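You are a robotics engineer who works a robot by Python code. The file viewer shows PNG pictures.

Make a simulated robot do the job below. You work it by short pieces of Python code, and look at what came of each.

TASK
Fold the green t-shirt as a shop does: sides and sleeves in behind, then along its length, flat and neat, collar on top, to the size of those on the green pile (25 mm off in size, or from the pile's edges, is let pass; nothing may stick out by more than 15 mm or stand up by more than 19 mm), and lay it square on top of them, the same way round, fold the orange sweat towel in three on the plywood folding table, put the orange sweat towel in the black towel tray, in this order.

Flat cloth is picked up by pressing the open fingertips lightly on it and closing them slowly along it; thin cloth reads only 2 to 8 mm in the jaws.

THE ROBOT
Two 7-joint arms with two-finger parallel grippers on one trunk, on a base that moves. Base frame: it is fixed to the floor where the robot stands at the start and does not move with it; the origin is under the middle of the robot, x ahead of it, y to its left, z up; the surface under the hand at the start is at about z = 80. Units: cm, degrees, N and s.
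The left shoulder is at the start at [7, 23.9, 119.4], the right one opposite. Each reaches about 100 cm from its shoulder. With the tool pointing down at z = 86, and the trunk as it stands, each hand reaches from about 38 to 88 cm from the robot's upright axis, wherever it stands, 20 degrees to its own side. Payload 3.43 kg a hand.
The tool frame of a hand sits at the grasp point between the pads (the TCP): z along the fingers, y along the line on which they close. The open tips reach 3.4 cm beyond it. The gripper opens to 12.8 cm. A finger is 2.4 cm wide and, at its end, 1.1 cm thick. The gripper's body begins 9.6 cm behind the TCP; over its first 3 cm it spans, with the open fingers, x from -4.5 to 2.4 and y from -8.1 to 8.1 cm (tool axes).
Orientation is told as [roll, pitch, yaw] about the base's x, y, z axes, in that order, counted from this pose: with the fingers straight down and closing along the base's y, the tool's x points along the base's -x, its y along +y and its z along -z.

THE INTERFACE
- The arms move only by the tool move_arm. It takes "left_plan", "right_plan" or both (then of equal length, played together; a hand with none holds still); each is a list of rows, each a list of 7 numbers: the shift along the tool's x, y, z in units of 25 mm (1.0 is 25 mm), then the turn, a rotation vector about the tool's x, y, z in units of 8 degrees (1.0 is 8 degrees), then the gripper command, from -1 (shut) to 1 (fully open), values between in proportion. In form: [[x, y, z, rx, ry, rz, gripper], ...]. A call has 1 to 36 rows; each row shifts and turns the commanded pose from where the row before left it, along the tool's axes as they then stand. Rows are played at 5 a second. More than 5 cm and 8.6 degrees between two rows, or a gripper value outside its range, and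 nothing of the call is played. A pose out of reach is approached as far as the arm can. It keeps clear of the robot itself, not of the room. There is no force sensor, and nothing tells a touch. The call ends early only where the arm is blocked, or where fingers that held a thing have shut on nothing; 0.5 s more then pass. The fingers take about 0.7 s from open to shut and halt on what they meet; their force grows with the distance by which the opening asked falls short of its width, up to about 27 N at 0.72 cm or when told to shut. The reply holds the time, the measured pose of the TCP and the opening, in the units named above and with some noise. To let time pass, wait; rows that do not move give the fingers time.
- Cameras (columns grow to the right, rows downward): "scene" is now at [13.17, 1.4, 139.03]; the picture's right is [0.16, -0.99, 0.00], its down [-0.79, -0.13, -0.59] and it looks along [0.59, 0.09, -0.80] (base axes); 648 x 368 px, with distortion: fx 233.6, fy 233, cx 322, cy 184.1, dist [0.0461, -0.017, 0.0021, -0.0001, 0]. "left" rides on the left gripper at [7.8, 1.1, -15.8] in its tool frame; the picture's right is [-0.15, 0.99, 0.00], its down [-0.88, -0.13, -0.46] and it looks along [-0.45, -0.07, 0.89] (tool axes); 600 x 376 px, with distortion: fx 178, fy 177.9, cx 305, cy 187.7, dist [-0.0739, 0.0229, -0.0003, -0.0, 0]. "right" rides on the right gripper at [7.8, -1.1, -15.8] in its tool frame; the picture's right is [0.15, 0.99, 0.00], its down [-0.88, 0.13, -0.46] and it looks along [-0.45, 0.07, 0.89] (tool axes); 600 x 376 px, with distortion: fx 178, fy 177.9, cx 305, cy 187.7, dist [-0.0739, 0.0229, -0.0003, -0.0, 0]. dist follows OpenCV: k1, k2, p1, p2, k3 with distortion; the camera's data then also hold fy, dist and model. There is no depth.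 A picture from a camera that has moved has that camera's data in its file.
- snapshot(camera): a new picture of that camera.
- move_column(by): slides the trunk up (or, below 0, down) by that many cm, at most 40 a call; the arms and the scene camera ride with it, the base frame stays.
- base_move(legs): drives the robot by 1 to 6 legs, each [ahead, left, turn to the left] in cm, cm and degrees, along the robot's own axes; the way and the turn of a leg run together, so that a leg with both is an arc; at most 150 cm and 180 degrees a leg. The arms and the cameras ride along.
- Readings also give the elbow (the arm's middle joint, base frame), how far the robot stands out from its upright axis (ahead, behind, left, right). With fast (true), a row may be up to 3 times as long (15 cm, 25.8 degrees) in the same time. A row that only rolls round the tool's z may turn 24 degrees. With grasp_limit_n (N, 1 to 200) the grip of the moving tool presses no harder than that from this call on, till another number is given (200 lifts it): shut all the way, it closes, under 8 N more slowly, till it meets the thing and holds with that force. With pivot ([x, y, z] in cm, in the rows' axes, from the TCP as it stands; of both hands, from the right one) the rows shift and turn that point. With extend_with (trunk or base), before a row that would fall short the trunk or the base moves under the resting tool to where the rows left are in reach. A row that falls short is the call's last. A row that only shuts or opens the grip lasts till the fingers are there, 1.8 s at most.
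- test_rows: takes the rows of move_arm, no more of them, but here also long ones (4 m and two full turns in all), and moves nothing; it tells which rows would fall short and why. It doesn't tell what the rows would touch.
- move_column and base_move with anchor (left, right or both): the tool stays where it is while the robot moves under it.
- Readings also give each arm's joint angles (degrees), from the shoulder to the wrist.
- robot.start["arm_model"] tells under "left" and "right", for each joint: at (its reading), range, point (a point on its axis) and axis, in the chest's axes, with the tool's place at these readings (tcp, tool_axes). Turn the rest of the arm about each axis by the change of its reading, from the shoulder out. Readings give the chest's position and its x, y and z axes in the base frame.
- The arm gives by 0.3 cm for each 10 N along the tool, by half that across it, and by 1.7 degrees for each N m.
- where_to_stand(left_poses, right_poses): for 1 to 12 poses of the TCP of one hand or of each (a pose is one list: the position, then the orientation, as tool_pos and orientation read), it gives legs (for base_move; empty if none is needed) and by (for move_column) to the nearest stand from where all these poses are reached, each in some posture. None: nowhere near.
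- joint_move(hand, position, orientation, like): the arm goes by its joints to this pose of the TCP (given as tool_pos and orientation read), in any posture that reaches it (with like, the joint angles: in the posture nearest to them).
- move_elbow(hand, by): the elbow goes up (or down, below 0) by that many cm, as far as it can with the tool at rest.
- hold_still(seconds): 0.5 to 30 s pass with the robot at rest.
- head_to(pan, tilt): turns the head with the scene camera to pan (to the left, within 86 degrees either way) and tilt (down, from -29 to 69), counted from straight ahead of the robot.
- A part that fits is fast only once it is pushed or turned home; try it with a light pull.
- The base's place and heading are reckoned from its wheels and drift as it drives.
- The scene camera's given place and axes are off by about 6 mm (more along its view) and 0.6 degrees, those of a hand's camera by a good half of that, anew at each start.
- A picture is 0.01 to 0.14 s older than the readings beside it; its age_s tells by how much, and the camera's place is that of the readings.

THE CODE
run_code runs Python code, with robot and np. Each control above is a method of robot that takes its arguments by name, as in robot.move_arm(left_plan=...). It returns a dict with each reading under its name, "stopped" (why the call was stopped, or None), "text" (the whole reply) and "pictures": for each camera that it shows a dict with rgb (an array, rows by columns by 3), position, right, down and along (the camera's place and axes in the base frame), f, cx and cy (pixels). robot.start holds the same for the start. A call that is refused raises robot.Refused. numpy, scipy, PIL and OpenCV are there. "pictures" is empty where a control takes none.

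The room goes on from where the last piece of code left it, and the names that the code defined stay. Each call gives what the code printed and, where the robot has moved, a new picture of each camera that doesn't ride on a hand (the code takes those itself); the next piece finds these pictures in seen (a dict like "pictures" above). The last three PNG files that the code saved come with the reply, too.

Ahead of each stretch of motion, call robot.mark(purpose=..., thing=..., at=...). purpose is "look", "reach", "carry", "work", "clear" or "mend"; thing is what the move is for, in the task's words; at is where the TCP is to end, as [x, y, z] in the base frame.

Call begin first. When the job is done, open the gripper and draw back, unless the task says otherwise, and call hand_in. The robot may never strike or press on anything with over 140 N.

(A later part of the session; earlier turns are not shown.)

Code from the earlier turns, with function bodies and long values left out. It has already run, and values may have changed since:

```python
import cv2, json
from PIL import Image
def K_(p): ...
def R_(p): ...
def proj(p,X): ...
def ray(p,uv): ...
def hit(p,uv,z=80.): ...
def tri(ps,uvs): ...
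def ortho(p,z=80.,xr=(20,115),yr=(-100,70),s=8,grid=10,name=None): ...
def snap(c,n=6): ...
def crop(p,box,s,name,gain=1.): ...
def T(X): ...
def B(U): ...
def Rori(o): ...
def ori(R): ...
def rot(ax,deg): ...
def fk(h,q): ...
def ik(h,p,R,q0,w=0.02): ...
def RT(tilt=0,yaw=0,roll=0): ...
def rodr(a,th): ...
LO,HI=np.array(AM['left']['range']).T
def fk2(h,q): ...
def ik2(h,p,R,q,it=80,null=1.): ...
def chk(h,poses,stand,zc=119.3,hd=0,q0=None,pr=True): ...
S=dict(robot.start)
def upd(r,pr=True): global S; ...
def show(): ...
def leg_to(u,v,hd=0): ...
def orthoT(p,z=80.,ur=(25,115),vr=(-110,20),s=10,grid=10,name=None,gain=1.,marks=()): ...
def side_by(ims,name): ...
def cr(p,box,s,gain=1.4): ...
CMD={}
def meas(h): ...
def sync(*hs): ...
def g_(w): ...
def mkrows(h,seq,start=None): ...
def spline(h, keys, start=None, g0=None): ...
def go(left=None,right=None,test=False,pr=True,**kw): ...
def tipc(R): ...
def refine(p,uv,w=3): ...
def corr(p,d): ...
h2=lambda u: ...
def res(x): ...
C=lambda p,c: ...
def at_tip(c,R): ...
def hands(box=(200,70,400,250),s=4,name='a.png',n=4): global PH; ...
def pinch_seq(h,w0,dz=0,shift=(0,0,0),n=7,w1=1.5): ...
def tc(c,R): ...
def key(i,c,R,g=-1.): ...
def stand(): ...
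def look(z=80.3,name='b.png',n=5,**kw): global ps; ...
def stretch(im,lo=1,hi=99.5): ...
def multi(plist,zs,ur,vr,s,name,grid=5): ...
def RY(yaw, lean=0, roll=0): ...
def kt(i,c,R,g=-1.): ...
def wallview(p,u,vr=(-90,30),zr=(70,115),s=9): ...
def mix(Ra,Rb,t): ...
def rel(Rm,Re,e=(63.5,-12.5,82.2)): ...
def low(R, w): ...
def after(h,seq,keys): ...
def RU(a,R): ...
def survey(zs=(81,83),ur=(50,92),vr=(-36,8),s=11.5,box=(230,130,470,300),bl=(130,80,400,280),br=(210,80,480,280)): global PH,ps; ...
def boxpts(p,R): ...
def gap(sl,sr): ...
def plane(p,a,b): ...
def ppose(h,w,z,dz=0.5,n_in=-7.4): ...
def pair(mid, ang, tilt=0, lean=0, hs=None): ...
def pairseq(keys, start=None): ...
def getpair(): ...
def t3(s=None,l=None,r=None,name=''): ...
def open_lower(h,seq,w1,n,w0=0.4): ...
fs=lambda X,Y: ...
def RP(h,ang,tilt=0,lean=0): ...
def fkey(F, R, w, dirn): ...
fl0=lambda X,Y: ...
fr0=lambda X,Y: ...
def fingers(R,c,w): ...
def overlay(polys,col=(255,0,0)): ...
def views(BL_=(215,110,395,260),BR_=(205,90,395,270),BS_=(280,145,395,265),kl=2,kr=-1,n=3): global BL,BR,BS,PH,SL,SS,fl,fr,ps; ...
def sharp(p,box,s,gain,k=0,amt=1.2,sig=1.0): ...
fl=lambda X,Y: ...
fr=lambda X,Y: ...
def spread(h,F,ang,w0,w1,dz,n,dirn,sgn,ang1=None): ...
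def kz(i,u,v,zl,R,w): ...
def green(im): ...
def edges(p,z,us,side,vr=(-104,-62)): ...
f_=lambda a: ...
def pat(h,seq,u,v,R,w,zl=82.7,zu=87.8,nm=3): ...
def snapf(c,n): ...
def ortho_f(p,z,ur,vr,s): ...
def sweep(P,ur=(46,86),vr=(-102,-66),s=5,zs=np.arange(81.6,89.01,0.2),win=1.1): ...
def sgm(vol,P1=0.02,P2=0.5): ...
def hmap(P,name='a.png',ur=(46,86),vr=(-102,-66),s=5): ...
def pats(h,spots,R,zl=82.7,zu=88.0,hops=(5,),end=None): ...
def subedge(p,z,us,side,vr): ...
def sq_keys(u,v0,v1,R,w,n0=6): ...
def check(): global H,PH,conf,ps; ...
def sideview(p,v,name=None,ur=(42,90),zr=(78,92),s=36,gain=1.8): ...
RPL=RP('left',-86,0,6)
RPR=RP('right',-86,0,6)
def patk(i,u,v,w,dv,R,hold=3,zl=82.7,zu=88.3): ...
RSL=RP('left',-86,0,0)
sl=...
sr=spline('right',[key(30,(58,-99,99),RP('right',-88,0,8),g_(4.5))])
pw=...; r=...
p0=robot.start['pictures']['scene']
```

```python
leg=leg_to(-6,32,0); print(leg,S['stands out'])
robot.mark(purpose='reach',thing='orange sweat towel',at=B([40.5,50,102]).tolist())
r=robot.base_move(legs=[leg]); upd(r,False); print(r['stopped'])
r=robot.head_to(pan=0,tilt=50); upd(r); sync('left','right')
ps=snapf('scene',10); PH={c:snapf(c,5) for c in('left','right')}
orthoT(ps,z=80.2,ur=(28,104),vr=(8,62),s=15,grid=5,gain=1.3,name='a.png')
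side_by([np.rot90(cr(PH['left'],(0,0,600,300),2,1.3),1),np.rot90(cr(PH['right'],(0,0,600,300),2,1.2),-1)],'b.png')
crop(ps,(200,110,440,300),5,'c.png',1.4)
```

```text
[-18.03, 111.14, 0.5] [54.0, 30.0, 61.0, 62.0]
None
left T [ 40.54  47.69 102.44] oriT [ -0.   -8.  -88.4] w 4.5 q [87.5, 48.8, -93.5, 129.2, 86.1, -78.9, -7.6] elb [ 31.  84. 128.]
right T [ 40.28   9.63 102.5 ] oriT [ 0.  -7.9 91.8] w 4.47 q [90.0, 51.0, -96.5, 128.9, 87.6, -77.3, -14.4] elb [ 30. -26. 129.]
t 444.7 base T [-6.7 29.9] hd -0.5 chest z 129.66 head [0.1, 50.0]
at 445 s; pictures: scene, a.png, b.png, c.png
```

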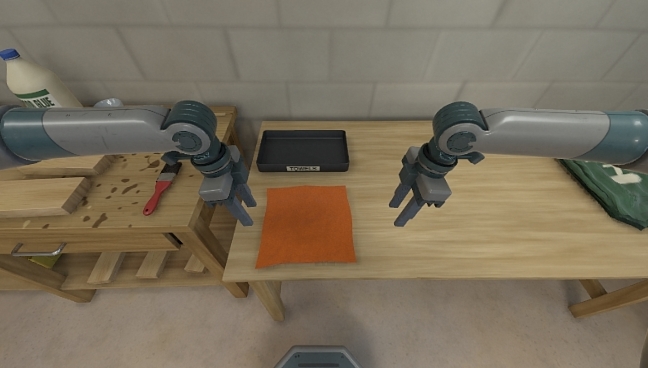

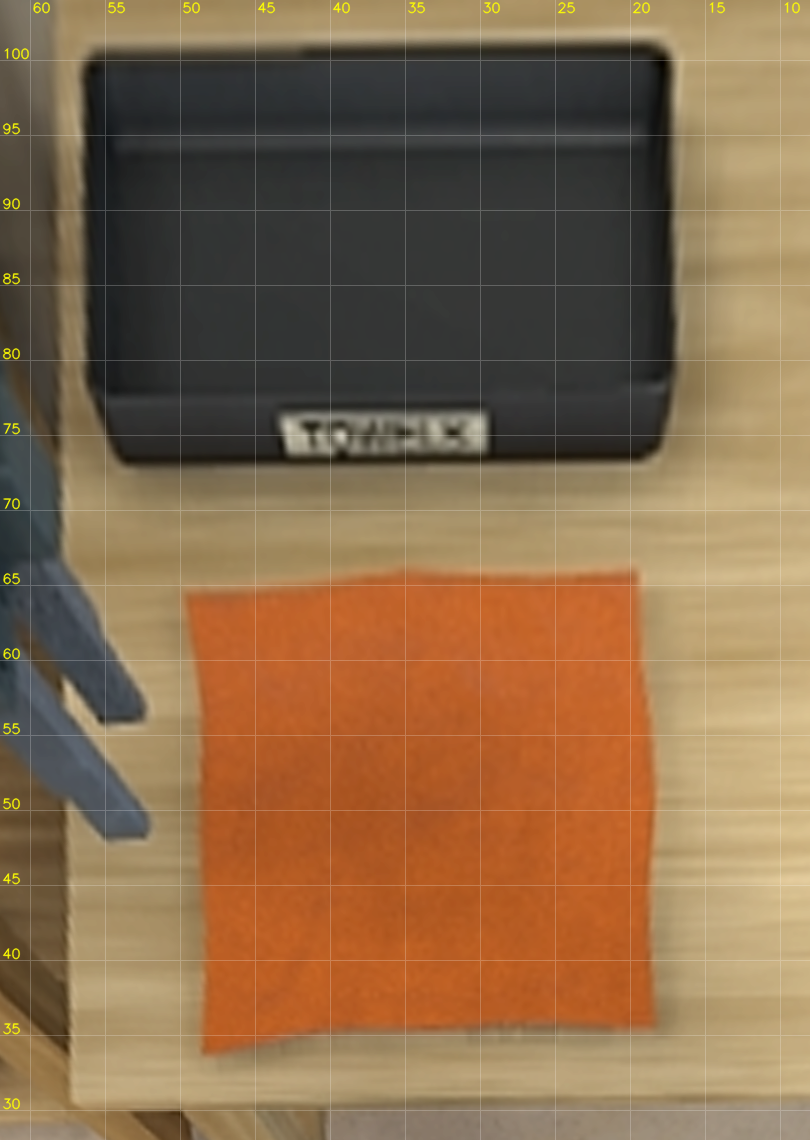

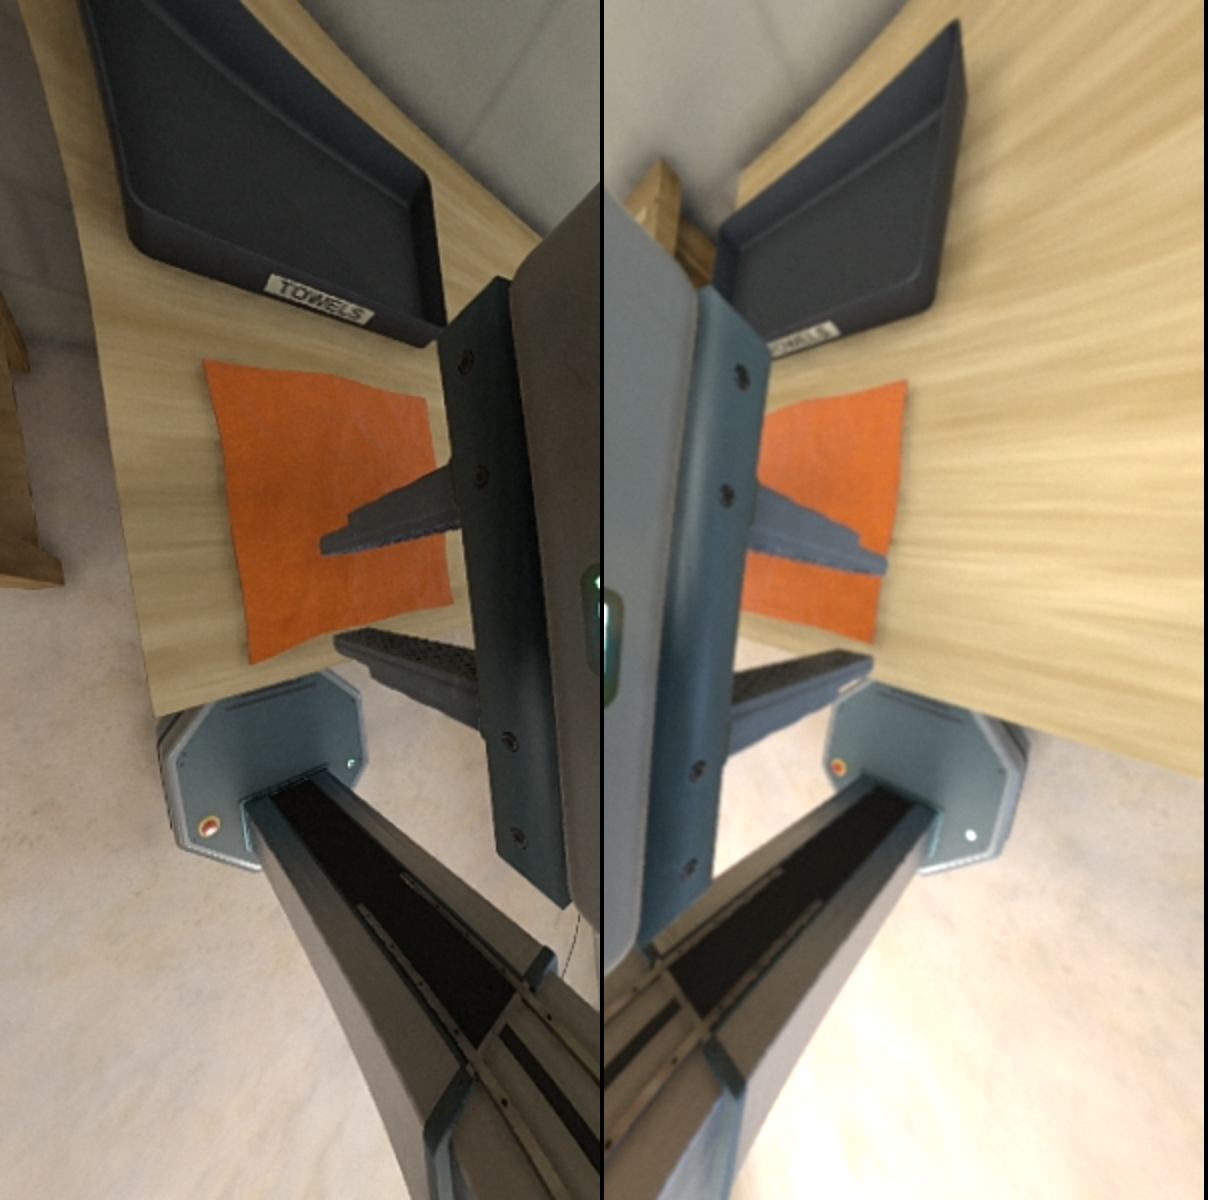

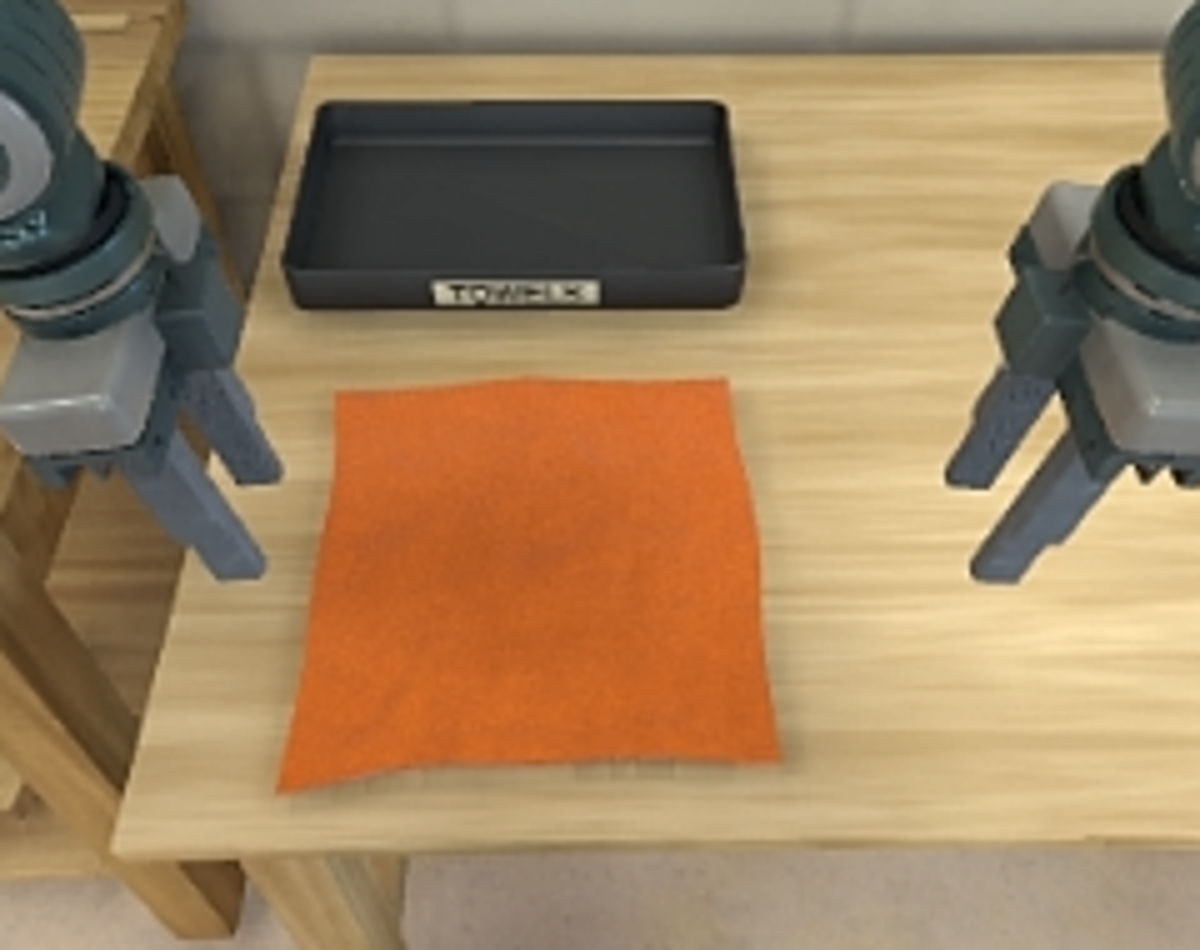

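```python
BL=(0,0,600,300); BR=(0,0,600,300); SL=2; BS=(200,110,440,300); SS=5
fl=lambda X,Y:(BL[2]-(Y+.5)/SL-.5,BL[1]+(X+.5)/SL-.5); fr=lambda X,Y:(BR[0]+(Y+.5)/SL-.5,BR[3]-(X-604+.5)/SL-.5)
t3((277,795),(251,664),None,'near L'); t3((781,763),(453,604),(874,643),'near R'); t3((335,392),(204,360),None,'far L'); t3((727,378),(426,399),(907,380),'far R')
t3((433,282),(270,275),None,'label TL'); t3((600,281),(374,313),(834,322),'label TR')
t3((722,102),(428,178),(958,22),'rim far R'); t3((285,265),(131,195),None,'rim near L'); t3((745,262),None,(921,275),'rim near R')
def omask(p,z,ur,vr,s):
    o=ortho_f(p,z,ur,vr,s); return (o[...,0]-o[...,1])/(o.sum(-1)+1)
def oedge(p,z,vs,near,thr=0.17,ur=(28,72)):
    s=20; vr=(10,58); m=cv2.GaussianBlur(omask(p,z,ur,vr,s),(0,0),2); out=[]
    for v in vs:
        i=np.where(m[:,int((vr[1]-v)*s)]>thr)[0]; out.append(round(float(ur[1]-(i[-1] if near else i[0])/s),1) if len(i) else None)
    return out
vs=[47,45,42,38,34,30,26,23,21]; print(vs)
for near in(1,0):
    for nm,p in(('scene',ps),('left',PH['left']),('right',PH['right'])): print(near,nm,oedge(p,80.3,vs,near))
print([T(p['position']).round(1) for p in (ps,PH['left'],PH['right'])])
side_by([orthoT(p,z=80.3,ur=(28,72),vr=(12,56),s=14,grid=5,gain=1.3) for p in(ps,PH['left'],PH['right'])],'a.png')
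```

```text
near L [33.6 48.4 80.2] [[-0.1, 0.1], [0.1, 0.1]]
near R [35.4 18.4 80.3] [[0.0, 0.1], [0.4, -0.0], [0.3, 0.1]]
far L [63.8 49.5 80.8] [[-0.1, 0.2], [0.4, 0.1]]
far R [65.4 19.6 80.6] [[0.0, 0.3], [0.3, 0.1], [-0.2, 0.1]]
label TL [73.  42.7 83.2] [[-0.0, 0.4], [1.0, 0.2]]
label TR [73.2 29.5 83.1] [[-0.1, 0.6], [0.3, 0.3], [-0.8, 0.1]]
rim far R [94.6 18.5 84.6] [[-0.1, 0.5], [0.3, 0.1], [-2.1, -0.3]]
rim near L [74.  54.3 84.2] [[-0.0, 0.2], [0.7, -0.0]]
rim near R [73.9 17.9 84.5] [[0.0, 0.8], [-2.0, 0.3]]
[47, 45, 42, 38, 34, 30, 26, 23, 21]
1 scene [33.9, 34.4, 35.0, 35.4, 35.4, 35.5, 35.8, 35.6, 35.5]
1 left [33.8, 34.2, 34.9, 35.2, 35.3, 35.5, 35.6, 35.5, 35.5]
1 right [None, None, 56.1, 35.5, 35.5, 35.6, 35.7, 35.5, 35.4]
0 scene [64.3, 64.5, 64.8, 65.4, 65.7, 65.5, 65.4, 65.5, 65.7]
0 left [64.2, 64.4, 64.7, 65.3, 65.6, 65.3, 65.2, 65.3, 65.5]
0 right [None, None, 64.4, 65.2, 65.5, 65.2, 65.2, 65.4, 65.5]
[array([  7.7,  29.6, 149.8]), array([ 41.6,  57.7, 116.9]), array([ 41.9,   0. , 116.9])]
at 445 s; pictures: a.png
```

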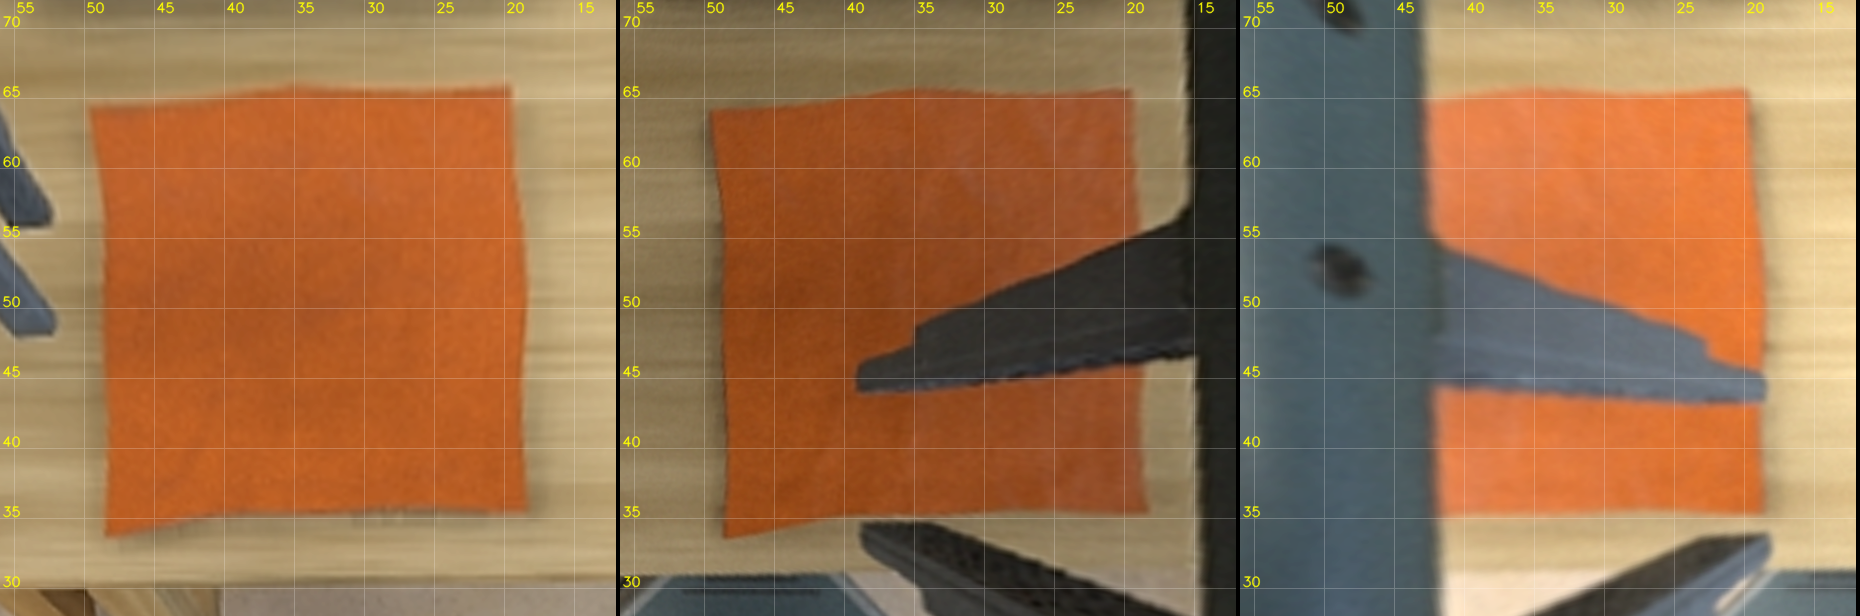

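```python
show()
ps=snapf('scene',4); pl=snapf('left',4); pr_=snapf('right',4)
Image.fromarray(cv2.resize(ps['rgb'],None,fx=2,fy=2,interpolation=cv2.INTER_CUBIC)).save('a.png')
Image.fromarray(np.hstack([cv2.resize(pl['rgb'],None,fx=1.5,fy=1.5),cv2.resize(pr_['rgb'],None,fx=1.5,fy=1.5)])).save('b.png')
orthoT(ps,80.3,(25,105),(0,70),10,5,'c.png',1.2)
```

```text
left T [ 40.54  47.69 102.44] oriT [ -0.   -8.  -88.4] w 4.5 q [87.5, 48.8, -93.5, 129.2, 86.1, -78.9, -7.6] elb [ 31.  84. 128.]
right T [ 40.28   9.63 102.5 ] oriT [ 0.  -7.9 91.8] w 4.47 q [90.0, 51.0, -96.5, 128.9, 87.6, -77.3, -14.4] elb [ 30. -26. 129.]
t 444.7 base T [-6.7 29.9] hd -0.5 chest z 129.66 head [0.1, 50.0]
at 445 s; pictures: a.png, b.png, c.png
```

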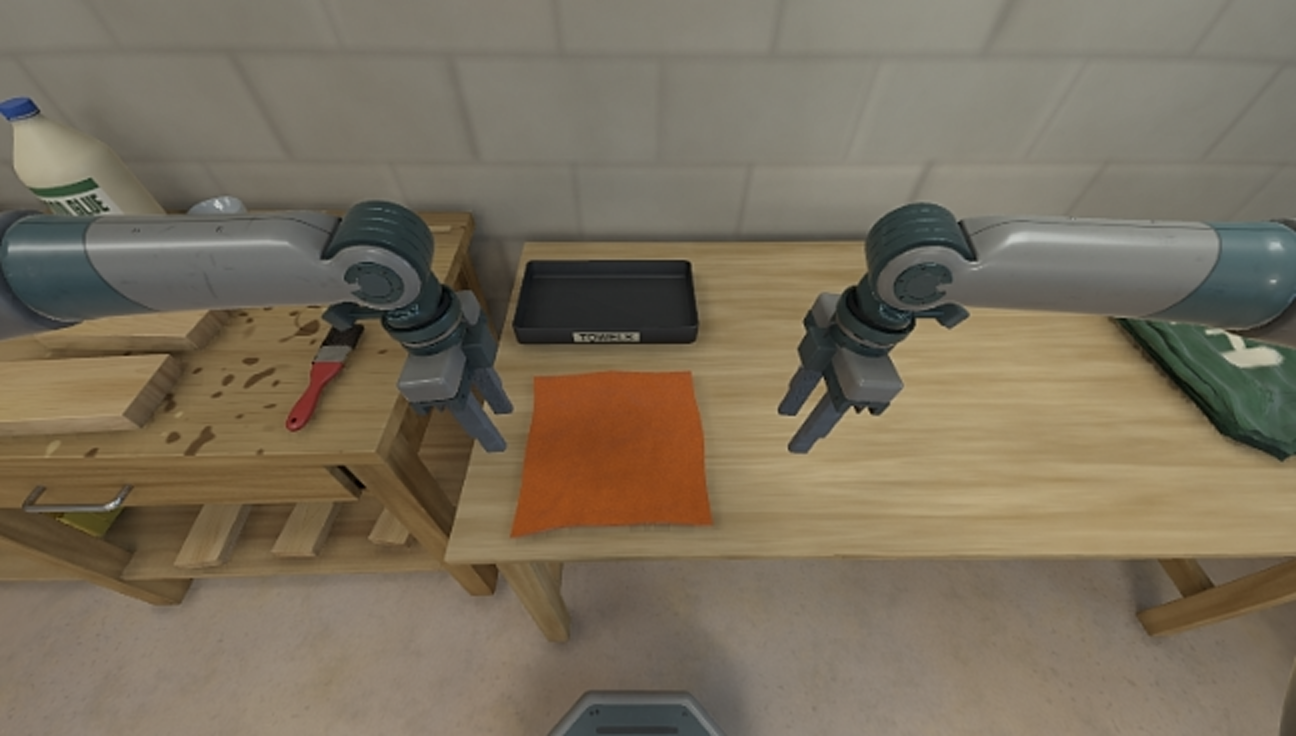

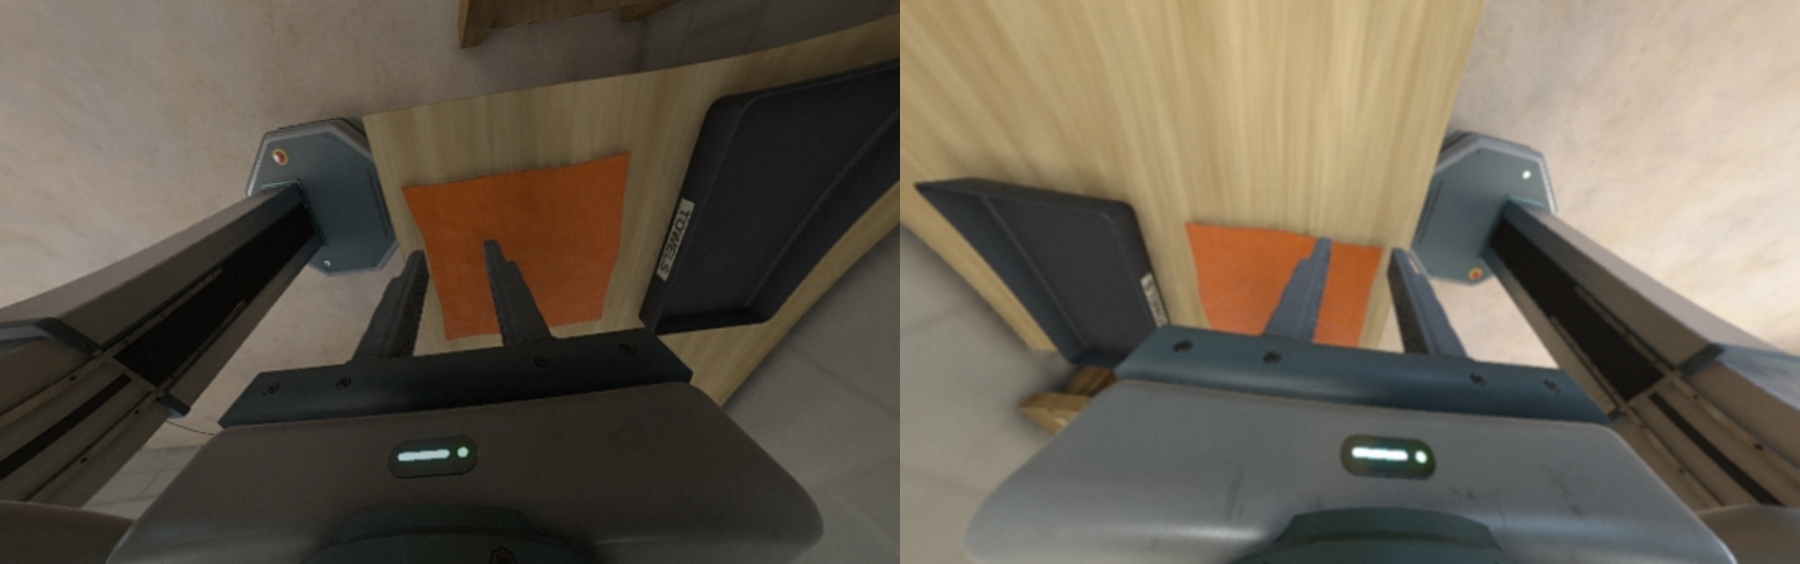

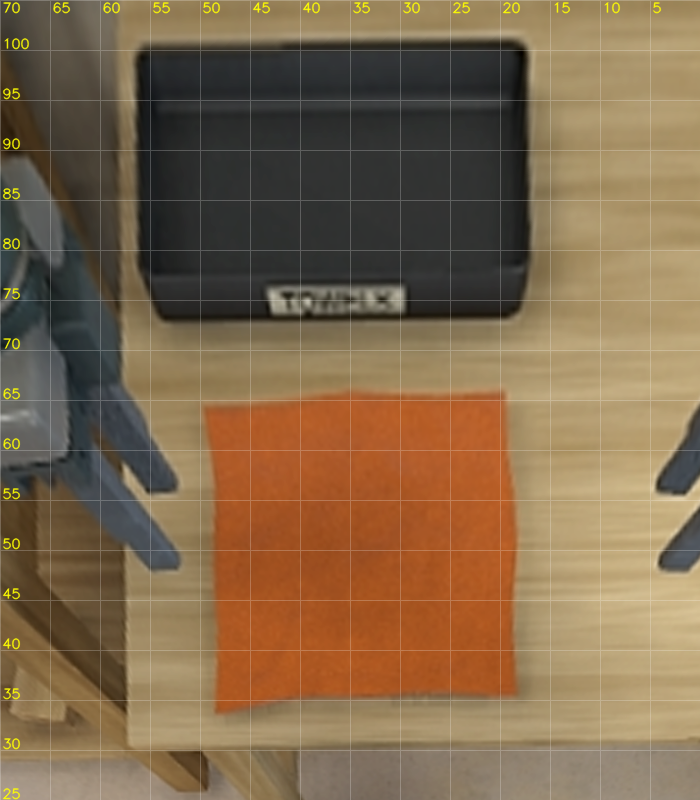

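```python
st=stand(); print(st)
for h,v in(('left',45),('right',22)):
    P=[]
    for u,z,t in[(35,84,4),(35.5,80.1,4),(37,80.1,10),(45,87.5,-20),(52.3,81.7,-45),(55,85,-40),(63.5,84,-8),(63.5,80.1,-8),(55.5,88,20),(47.3,82.5,50),(44,86,45)]:
        R=RP(h,-87.5,t,0); P.append((tc((u,v,z),R),R))
    chk(h,P,st['stand'],st['zc'],st['hd'],S[h+'_joint angles'])
vs=[48,47,46,45,44,42,38,34,30,26,24,23,22,21,20]
for p,n in((ps,'scene'),(pl,'left'),(pr_,'right')):
    print(n,'near',oedge(p,80.3,vs,True)); print(n,'far',oedge(p,80.3,vs,False))
a=orthoT(pl,80.3,(28,72),(12,56),18,5,None,1.9); b=orthoT(pr_,80.3,(28,72),(12,56),18,5,None,1.1)
Image.fromarray(np.hstack([a,b])).save('a.png')
```

```text
{'stand': array([-6.71648638, 29.94773465]), 'hd': np.float64(-0.5), 'zc': 129.66}
   l [35.0, 45.0, 87.0] err 0.0 margin 13 [73, 39, -105, 130, 59, -80, 9] elbow [34.0, 78.0, 119.0]
   l [35.0, 45.0, 83.0] err 0.0 margin 18 [67, 39, -104, 126, 54, -79, 6] elbow [33.0, 78.0, 115.0]
   l [36.0, 45.0, 83.0] err 0.0 margin 16 [66, 39, -104, 127, 47, -81, 9] elbow [32.0, 78.0, 115.0]
   l [46.0, 45.0, 91.0] err 0.0 margin 33 [81, 32, -104, 94, 100, -81, -27] elbow [38.0, 73.0, 123.0]
   l [55.0, 45.0, 84.0] err 0.6 margin 5 [69, 1, -103, 15, 111, -110, -73] elbow [40.0, 51.0, 114.0]
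   l [57.0, 45.0, 88.0] err 0.0 margin 7 [73, 2, -105, 18, 113, -108, -71] elbow [41.0, 52.0, 117.0]
   l [64.0, 45.0, 87.0] err 0.0 margin 36 [78, 18, -99, 57, 93, -79, -48] elbow [41.0, 64.0, 121.0]
   l [64.0, 45.0, 83.0] err 0.0 margin 37 [74, 17, -96, 53, 89, -78, -50] elbow [40.0, 63.0, 118.0]
   l [54.0, 45.0, 91.0] err 0.0 margin 34 [77, 36, -100, 110, 54, -75, -6] elbow [36.0, 76.0, 121.0]
   l [45.0, 45.0, 85.0] err 0.0 margin 17 [43, 39, -92, 126, -8, -90, 3] elbow [24.0, 78.0, 104.0]
   l [42.0, 45.0, 88.0] err 0.0 margin 8 [39, 39, -83, 135, -1, -98, -3] elbow [23.0, 78.0, 103.0]
   r [35.0, 22.0, 87.0] err 0.0 margin 18 [75, 26, -107, 126, 61, -80, 11] elbow [38.0, -11.0, 119.0]
   r [35.0, 22.0, 83.0] err 0.0 margin 22 [69, 26, -106, 121, 57, -80, 8] elbow [36.0, -11.0, 115.0]
   r [36.0, 22.0, 83.0] err 0.0 margin 21 [68, 27, -107, 123, 49, -81, 11] elbow [36.0, -11.0, 114.0]
   r [46.0, 22.0, 91.0] err 0.0 margin 33 [82, 21, -104, 89, 101, -81, -27] elbow [40.0, -7.0, 123.0]
   r [55.0, 22.0, 84.0] err 2.3 margin 5 [70, -6, -102, 17, 110, -109, -69] elbow [39.0, 13.0, 115.0]
   r [57.0, 22.0, 88.0] err 1.6 margin 6 [73, -6, -100, 17, 107, -108, -69] elbow [40.0, 13.0, 117.0]
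   r [64.0, 22.0, 87.0] err 0.0 margin 31 [77, 8, -98, 50, 92, -81, -51] elbow [41.0, 2.0, 120.0]
   r [64.0, 22.0, 83.0] err 0.0 margin 29 [73, 6, -96, 45, 88, -79, -54] elbow [41.0, 4.0, 117.0]
   r [54.0, 22.0, 91.0] err 0.0 margin 38 [78, 26, -101, 106, 55, -75, -6] elbow [38.0, -10.0, 121.0]
   r [45.0, 22.0, 85.0] err 0.0 margin 21 [45, 29, -94, 123, -7, -91, 1] elbow [27.0, -13.0, 102.0]
   r [42.0, 22.0, 88.0] err 0.0 margin 12 [42, 29, -86, 131, -1, -100, -6] elbow [26.0, -12.0, 101.0]
scene near [33.8, 33.9, 34.1, 34.4, 34.6, 35.0, 35.4, 35.4, 35.5, 35.8, 35.6, 35.6, 35.5, 35.5, 35.5]
scene far [64.3, 64.3, 64.4, 64.5, 64.6, 64.8, 65.4, 65.7, 65.5, 65.4, 65.5, 65.6, 65.6, 65.6, 65.6]
left near [33.6, 33.8, 34.0, 34.2, 34.4, 34.9, 35.2, 35.2, 35.5, 35.6, 35.6, 35.5, 35.5, 35.4, 35.4]
left far [64.2, 64.2, 64.3, 64.4, 64.5, 64.7, 65.2, 65.6, 65.3, 65.2, 65.2, 65.3, 65.4, 65.5, 65.5]
right near [None, None, None, None, None, 55.9, 35.5, 35.5, 35.6, 35.7, 35.6, 35.5, 35.5, 35.4, 35.4]
right far [None, None, None, None, None, 64.3, 65.2, 65.5, 65.2, 65.2, 65.3, 65.4, 65.5, 65.5, 65.2]
at 445 s; pictures: a.png
```

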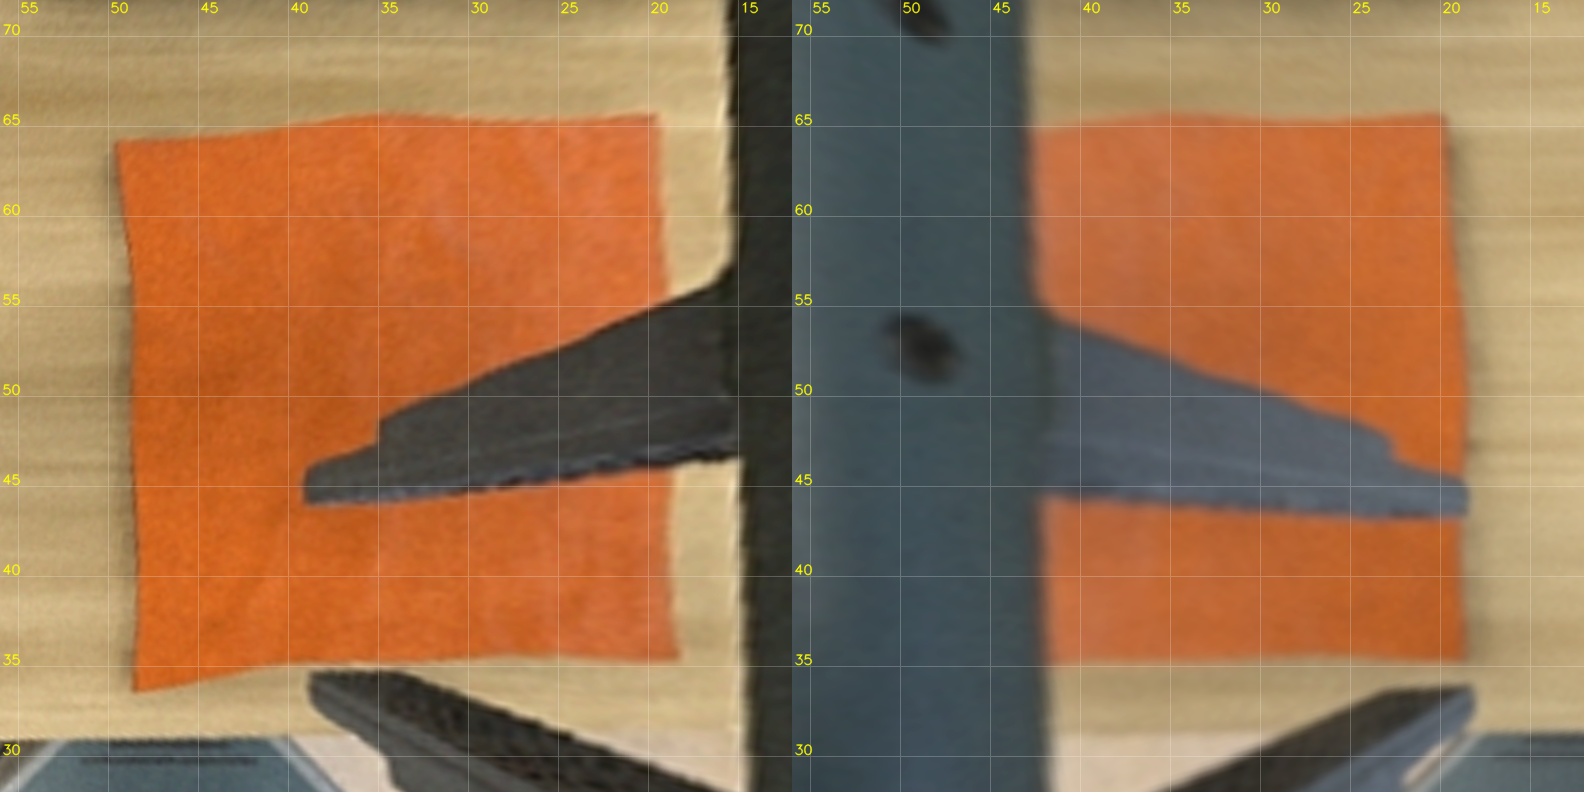

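```python
KP=[(35,84,4),(35.5,80.1,4),(37,80.1,8),(45,87.5,-20),(52.3,81.7,-45),(54.5,84.5,-38),(63.5,84,-6),(63.5,80.1,-8),(55.5,88,20),(47.3,82.5,50),(44.5,86,42)]
for bu in(-6.7,-4,-2.5,-1):
  for zc in(129.7,125):
    o=[]
    for h,v in(('left',45),('right',22)):
        P=[(tc((u,v,z),RP(h,-87.5,t,0)),RP(h,-87.5,t,0)) for u,z,t in KP]
        r=chk(h,P,(bu,29.95),zc,-0.5,S[h+'_joint angles'],pr=False)
        o.append((h[0],'err %.1f'%max(x[1] for x in r),'q4',[int(x[0][3]) for x in r],'minmarg',int(min(np.minimum(x[0]-LO,HI-x[0]).min() for x in r))))
    print(bu,zc,o)
```

```text
-6.7 129.7 [('l', 'err 0.6', 'q4', [130, 125, 126, 93, 15, 31, 60, 52, 109, 126, 134], 'minmarg', 5), ('r', 'err 2.3', 'q4', [125, 121, 121, 89, 17, 14, 54, 45, 105, 122, 130], 'minmarg', 5)]
-6.7 125 [('l', 'err 0.0', 'q4', [133, 130, 130, 96, 28, 40, 64, 58, 112, 132, 139], 'minmarg', 4), ('r', 'err 0.9', 'q4', [128, 125, 125, 91, 19, 27, 58, 51, 108, 128, 135], 'minmarg', 3)]
-4 129.7 [('l', 'err 0.0', 'q4', [134, 129, 129, 99, 35, 46, 69, 62, 114, 129, 137], 'minmarg', 6), ('r', 'err 0.0', 'q4', [129, 125, 125, 94, 12, 36, 63, 55, 110, 125, 133], 'minmarg', 5)]
-4 125 [('l', 'err 0.0', 'q4', [137, 134, 134, 102, 45, 53, 72, 67, 117, 135, 142], 'minmarg', 1), ('r', 'err 0.0', 'q4', [132, 129, 129, 97, 33, 44, 67, 61, 113, 131, 138], 'minmarg', 5)]
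-2.5 129.7 [('l', 'err 0.0', 'q4', [136, 131, 132, 102, 43, 53, 73, 67, 117, 130, 139], 'minmarg', 4), ('r', 'err 0.0', 'q4', [131, 127, 127, 97, 31, 44, 67, 61, 113, 127, 135], 'minmarg', 8)]
-2.5 125 [('l', 'err 1.4', 'q4', [140, 136, 136, 105, 51, 58, 76, 71, 120, 137, 143], 'minmarg', 1), ('r', 'err 0.0', 'q4', [135, 131, 131, 100, 42, 50, 71, 65, 115, 133, 140], 'minmarg', 3)]
-1 129.7 [('l', 'err 0.0', 'q4', [138, 133, 133, 105, 50, 58, 77, 71, 119, 132, 140], 'minmarg', 3), ('r', 'err 0.0', 'q4', [133, 129, 129, 100, 40, 50, 72, 65, 115, 128, 136], 'minmarg', 7)]
-1 125 [('l', 'err 2.9', 'q4', [142, 138, 138, 108, 57, 63, 80, 75, 122, 138, 143], 'minmarg', 1), ('r', 'err 0.0', 'q4', [137, 133, 133, 103, 49, 56, 75, 70, 118, 134, 141], 'minmarg', 2)]
at 445 s; pictures: none, as the robot has not moved
```

```python
AN=-87.0
FN={'left':np.array([36.3,45.0,80.17]),'right':np.array([37.45,22.0,80.17])}
sq={}
for h in('left','right'):
    R=RP(h,AN,3,0); F=FN[h]
    k=[(8,)+fkey(F+[0,0,4.5],R,3.2,(-1,0,0)),(11,)+fkey(F+[0,0,1.0],R,3.2,(-1,0,0)),(14,)+fkey(F,R,3.2,(-1,0,0))]
    sq[h]=spline(h,k)
print(gap(sq['left'],sq['right']))
r=go(sq['left'],sq['right'],test=True)
if 'every row is in reach' in r['text']:
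    robot.mark(purpose='reach',thing='orange sweat towel',at=B(sq['left'][-1][0]).tolist())
    go(sq['left'],sq['right'])
    pl=snapf('left',3); pr_=snapf('right',3)
    Image.fromarray(np.hstack([cr(pl,(200,110,420,280),4,1.9),cr(pr_,(180,110,400,280),4,1.2)])).save('a.png')
```

```text
[30.1, 27.7, 24.8, 21.7, 18.8, 16.4, 14.7, 14.0, 14.0, 14.0, 14.0, 14.0, 14.0, 14.0]
left_plan 14 max step 2.5 cm 1.5 deg
right_plan 14 max step 3.1 cm 1.5 deg
every row is in reach
left T [34.5  44.96 83.69] oriT [  3.2   0.  -87. ] w 3.08 q [69.1, 38.2, -107.0, 128.2, 54.5, -78.6, 10.0] elb [ 34.  78. 116.]
right T [35.69 21.95 83.64] oriT [-3.5  0.1 92.7] w 3.1 q [71.7, 26.2, -108.6, 122.2, 57.5, -78.2, 9.7] elb [ 38. -10. 116.]
t 448.3 base T [-6.7 29.9] hd -0.5 chest z 129.65 head [0.1, 50.0]
left meas-cmd [-0.03  0.05  0.21]
right meas-cmd [0.01 0.04 0.16]
at 448 s; pictures: scene, a.png
```

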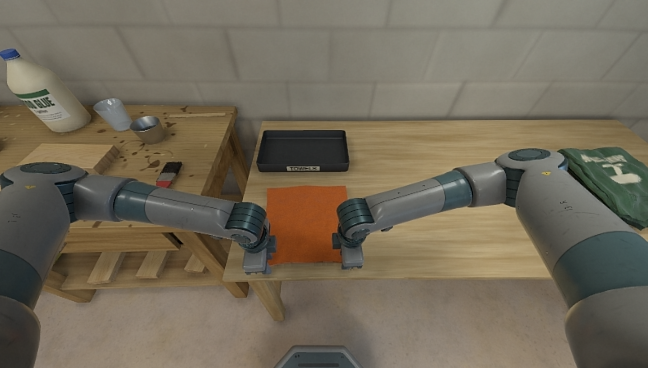

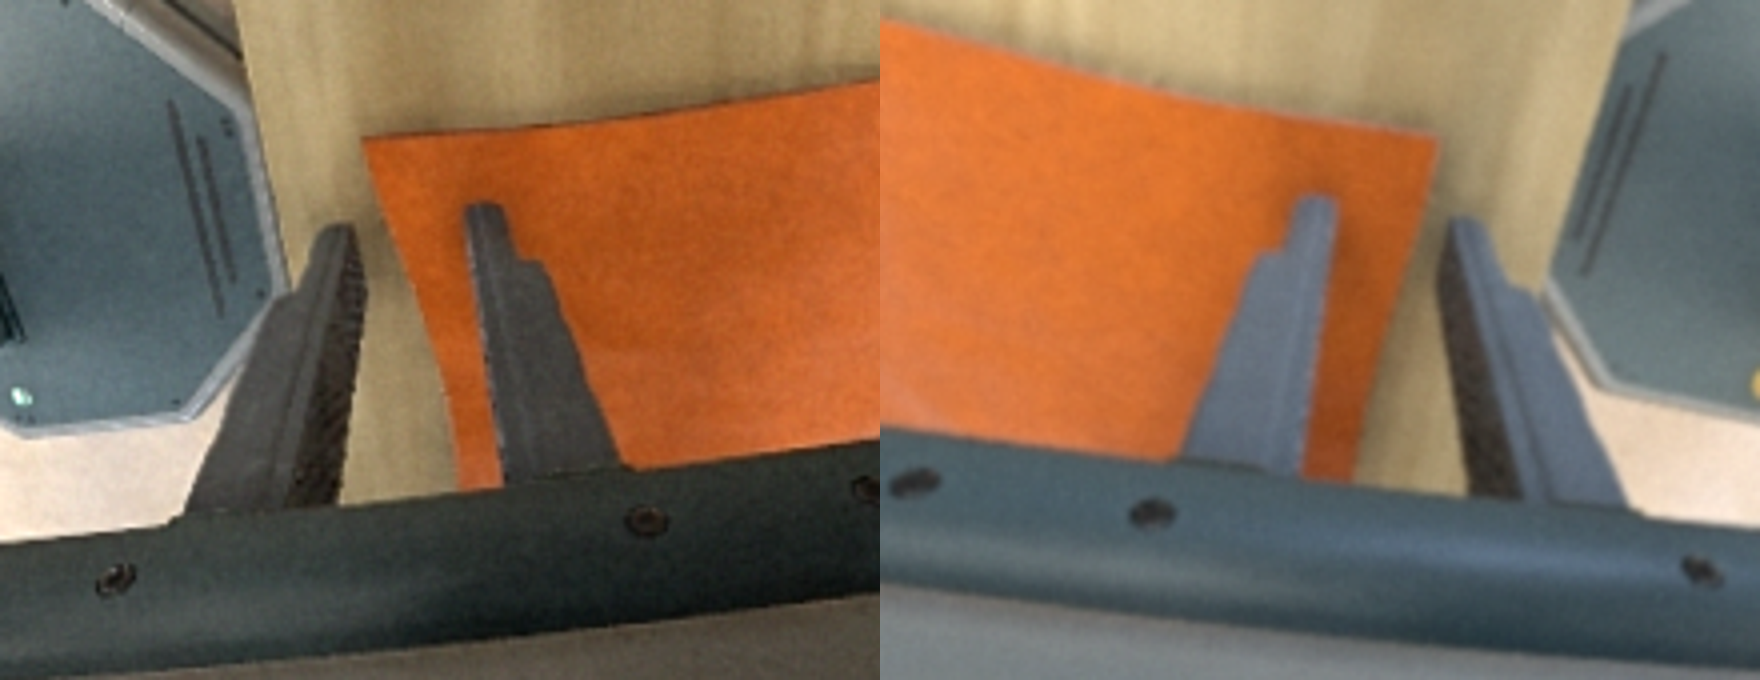

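```python
sq={}
for h in('left','right'):
    F=FN[h]+[0,0,0.03]
    s=spread(h,F,AN,3.2,1.4,0.25,4,(-1,0,0),+1)[1:]
    R=s[-1][1]; p,_,_=fkey(F,R,0.4,(-1,0,0))
    s+=[(p,R,-1.),(p,R,-1.),(p,R,-1.)]
    sq[h]=s
robot.mark(purpose='reach',thing='orange sweat towel',at=B(sq['left'][-1][0]).tolist())
go(sq['left'],sq['right'])
pl=snapf('left',3); pr_=snapf('right',3)
Image.fromarray(np.hstack([cr(pl,(230,120,380,240),6,1.9),cr(pr_,(230,120,380,240),6,1.2)])).save('a.png')
```

```text
left T [35.65 44.98 83.77] oriT [  5.9   0.1 -87.2] w 0.85 q [69.2, 38.0, -107.1, 128.0, 51.9, -79.1, 10.4] elb [ 34.  77. 116.]
right T [36.77 22.06 83.72] oriT [-5.8  0.2 92.9] w 0.82 q [71.9, 26.0, -108.7, 121.9, 55.5, -78.3, 9.8] elb [ 38. -10. 116.]
t 449.8 base T [-6.7 29.9] hd -0.5 chest z 129.64 head [0.1, 50.0]
left meas-cmd [-0.11  0.01  0.21]
right meas-cmd [-0.14  0.08  0.16]
at 450 s; pictures: scene, a.png
```

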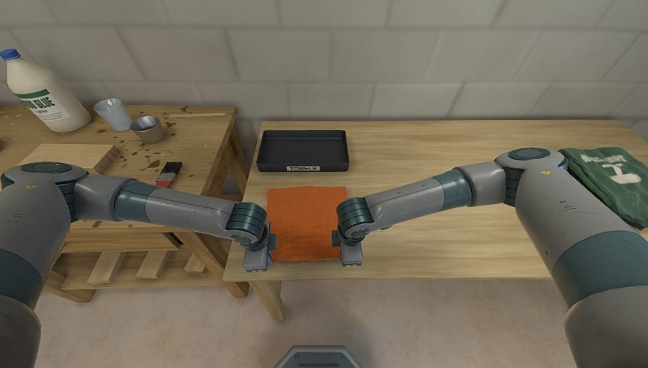

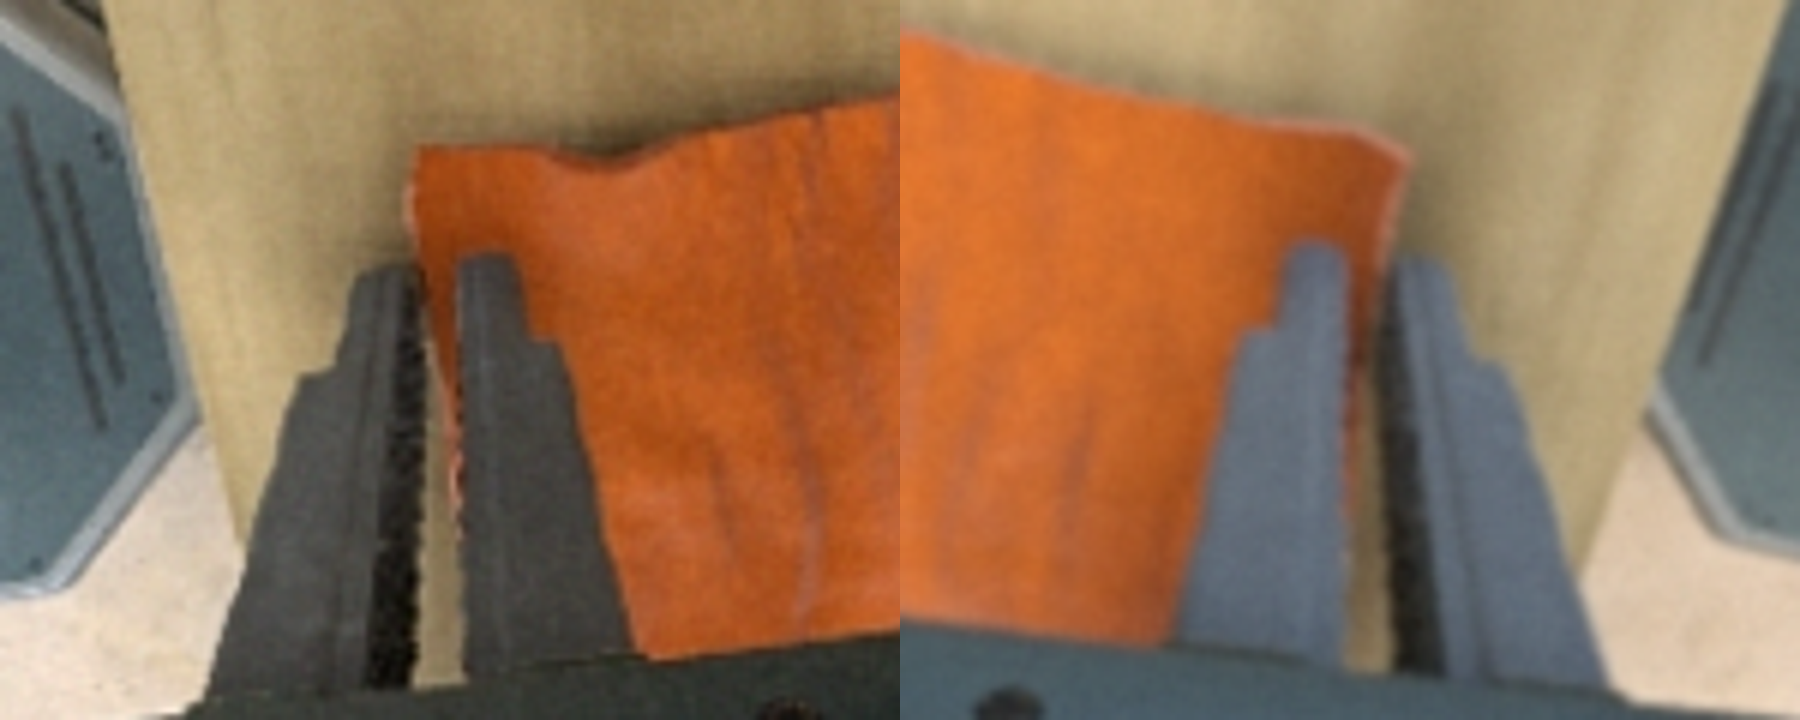

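```python
r=robot.snapshot(camera='left'); print({k:r[k] for k in r if 'grip' in k})
sq={}; T0={}
for h in('left','right'):
    p,R=CMD[h]; c0=p+3.4*R[:,2]; T0[h]=c0; print(c0.round(2))
    k=[key(i,(c0[0]+du,c0[1]+0.2*du/15,z),RP(h,AN,t,0)) for i,du,z,t in[(3,1.2,82.8,7),(6,4.2,85.8,3),(9,7.8,87.3,-9),(12,11.3,85.9,-22),(15,13.9,83.5,-30),(18,14.8,82.1,-33)]]
    sq[h]=spline(h,k)
r=go(sq['left'],sq['right'],test=True)
if 'every row is in reach' in r['text']:
    robot.mark(purpose='work',thing='orange sweat towel',at=B(sq['left'][-1][0]).tolist())
    go(sq['left'],sq['right'])
    pl=snapf('left',3); pr_=snapf('right',3); ps=snapf('scene',4)
    Image.fromarray(np.hstack([cr(pl,(170,90,420,290),3.6,1.9),cr(pr_,(180,90,430,290),3.6,1.2)])).save('a.png')
    orthoT(ps,80.8,(28,72),(10,58),18,5,'b.png',1.2)
```

```text
{}
[36.1  44.99 80.18]
[37.25 21.99 80.18]
left_plan 18 max step 1.6 cm 4.6 deg
right_plan 18 max step 1.6 cm 4.6 deg
every row is in reach
left T [52.73 45.34 84.9 ] oriT [-32.8   0.2 -87. ] w 0.28 q [72.6, 20.5, -97.5, 61.4, 104.7, -93.8, -46.4] elb [ 40.  65. 117.]
right T [53.96 22.26 84.94] oriT [32.9  0.1 92.9] w 0.25 q [72.8, 7.4, -98.4, 49.3, 104.3, -96.4, -51.4] elb [ 41.   3. 116.]
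t 454.3 base T [-6.7 29.9] hd -0.5 chest z 129.61 head [0.1, 50.0]
left meas-cmd [-0.02  0.05 -0.05]
right meas-cmd [ 0.06 -0.03 -0.01]
at 454 s; pictures: scene, a.png, b.png
```

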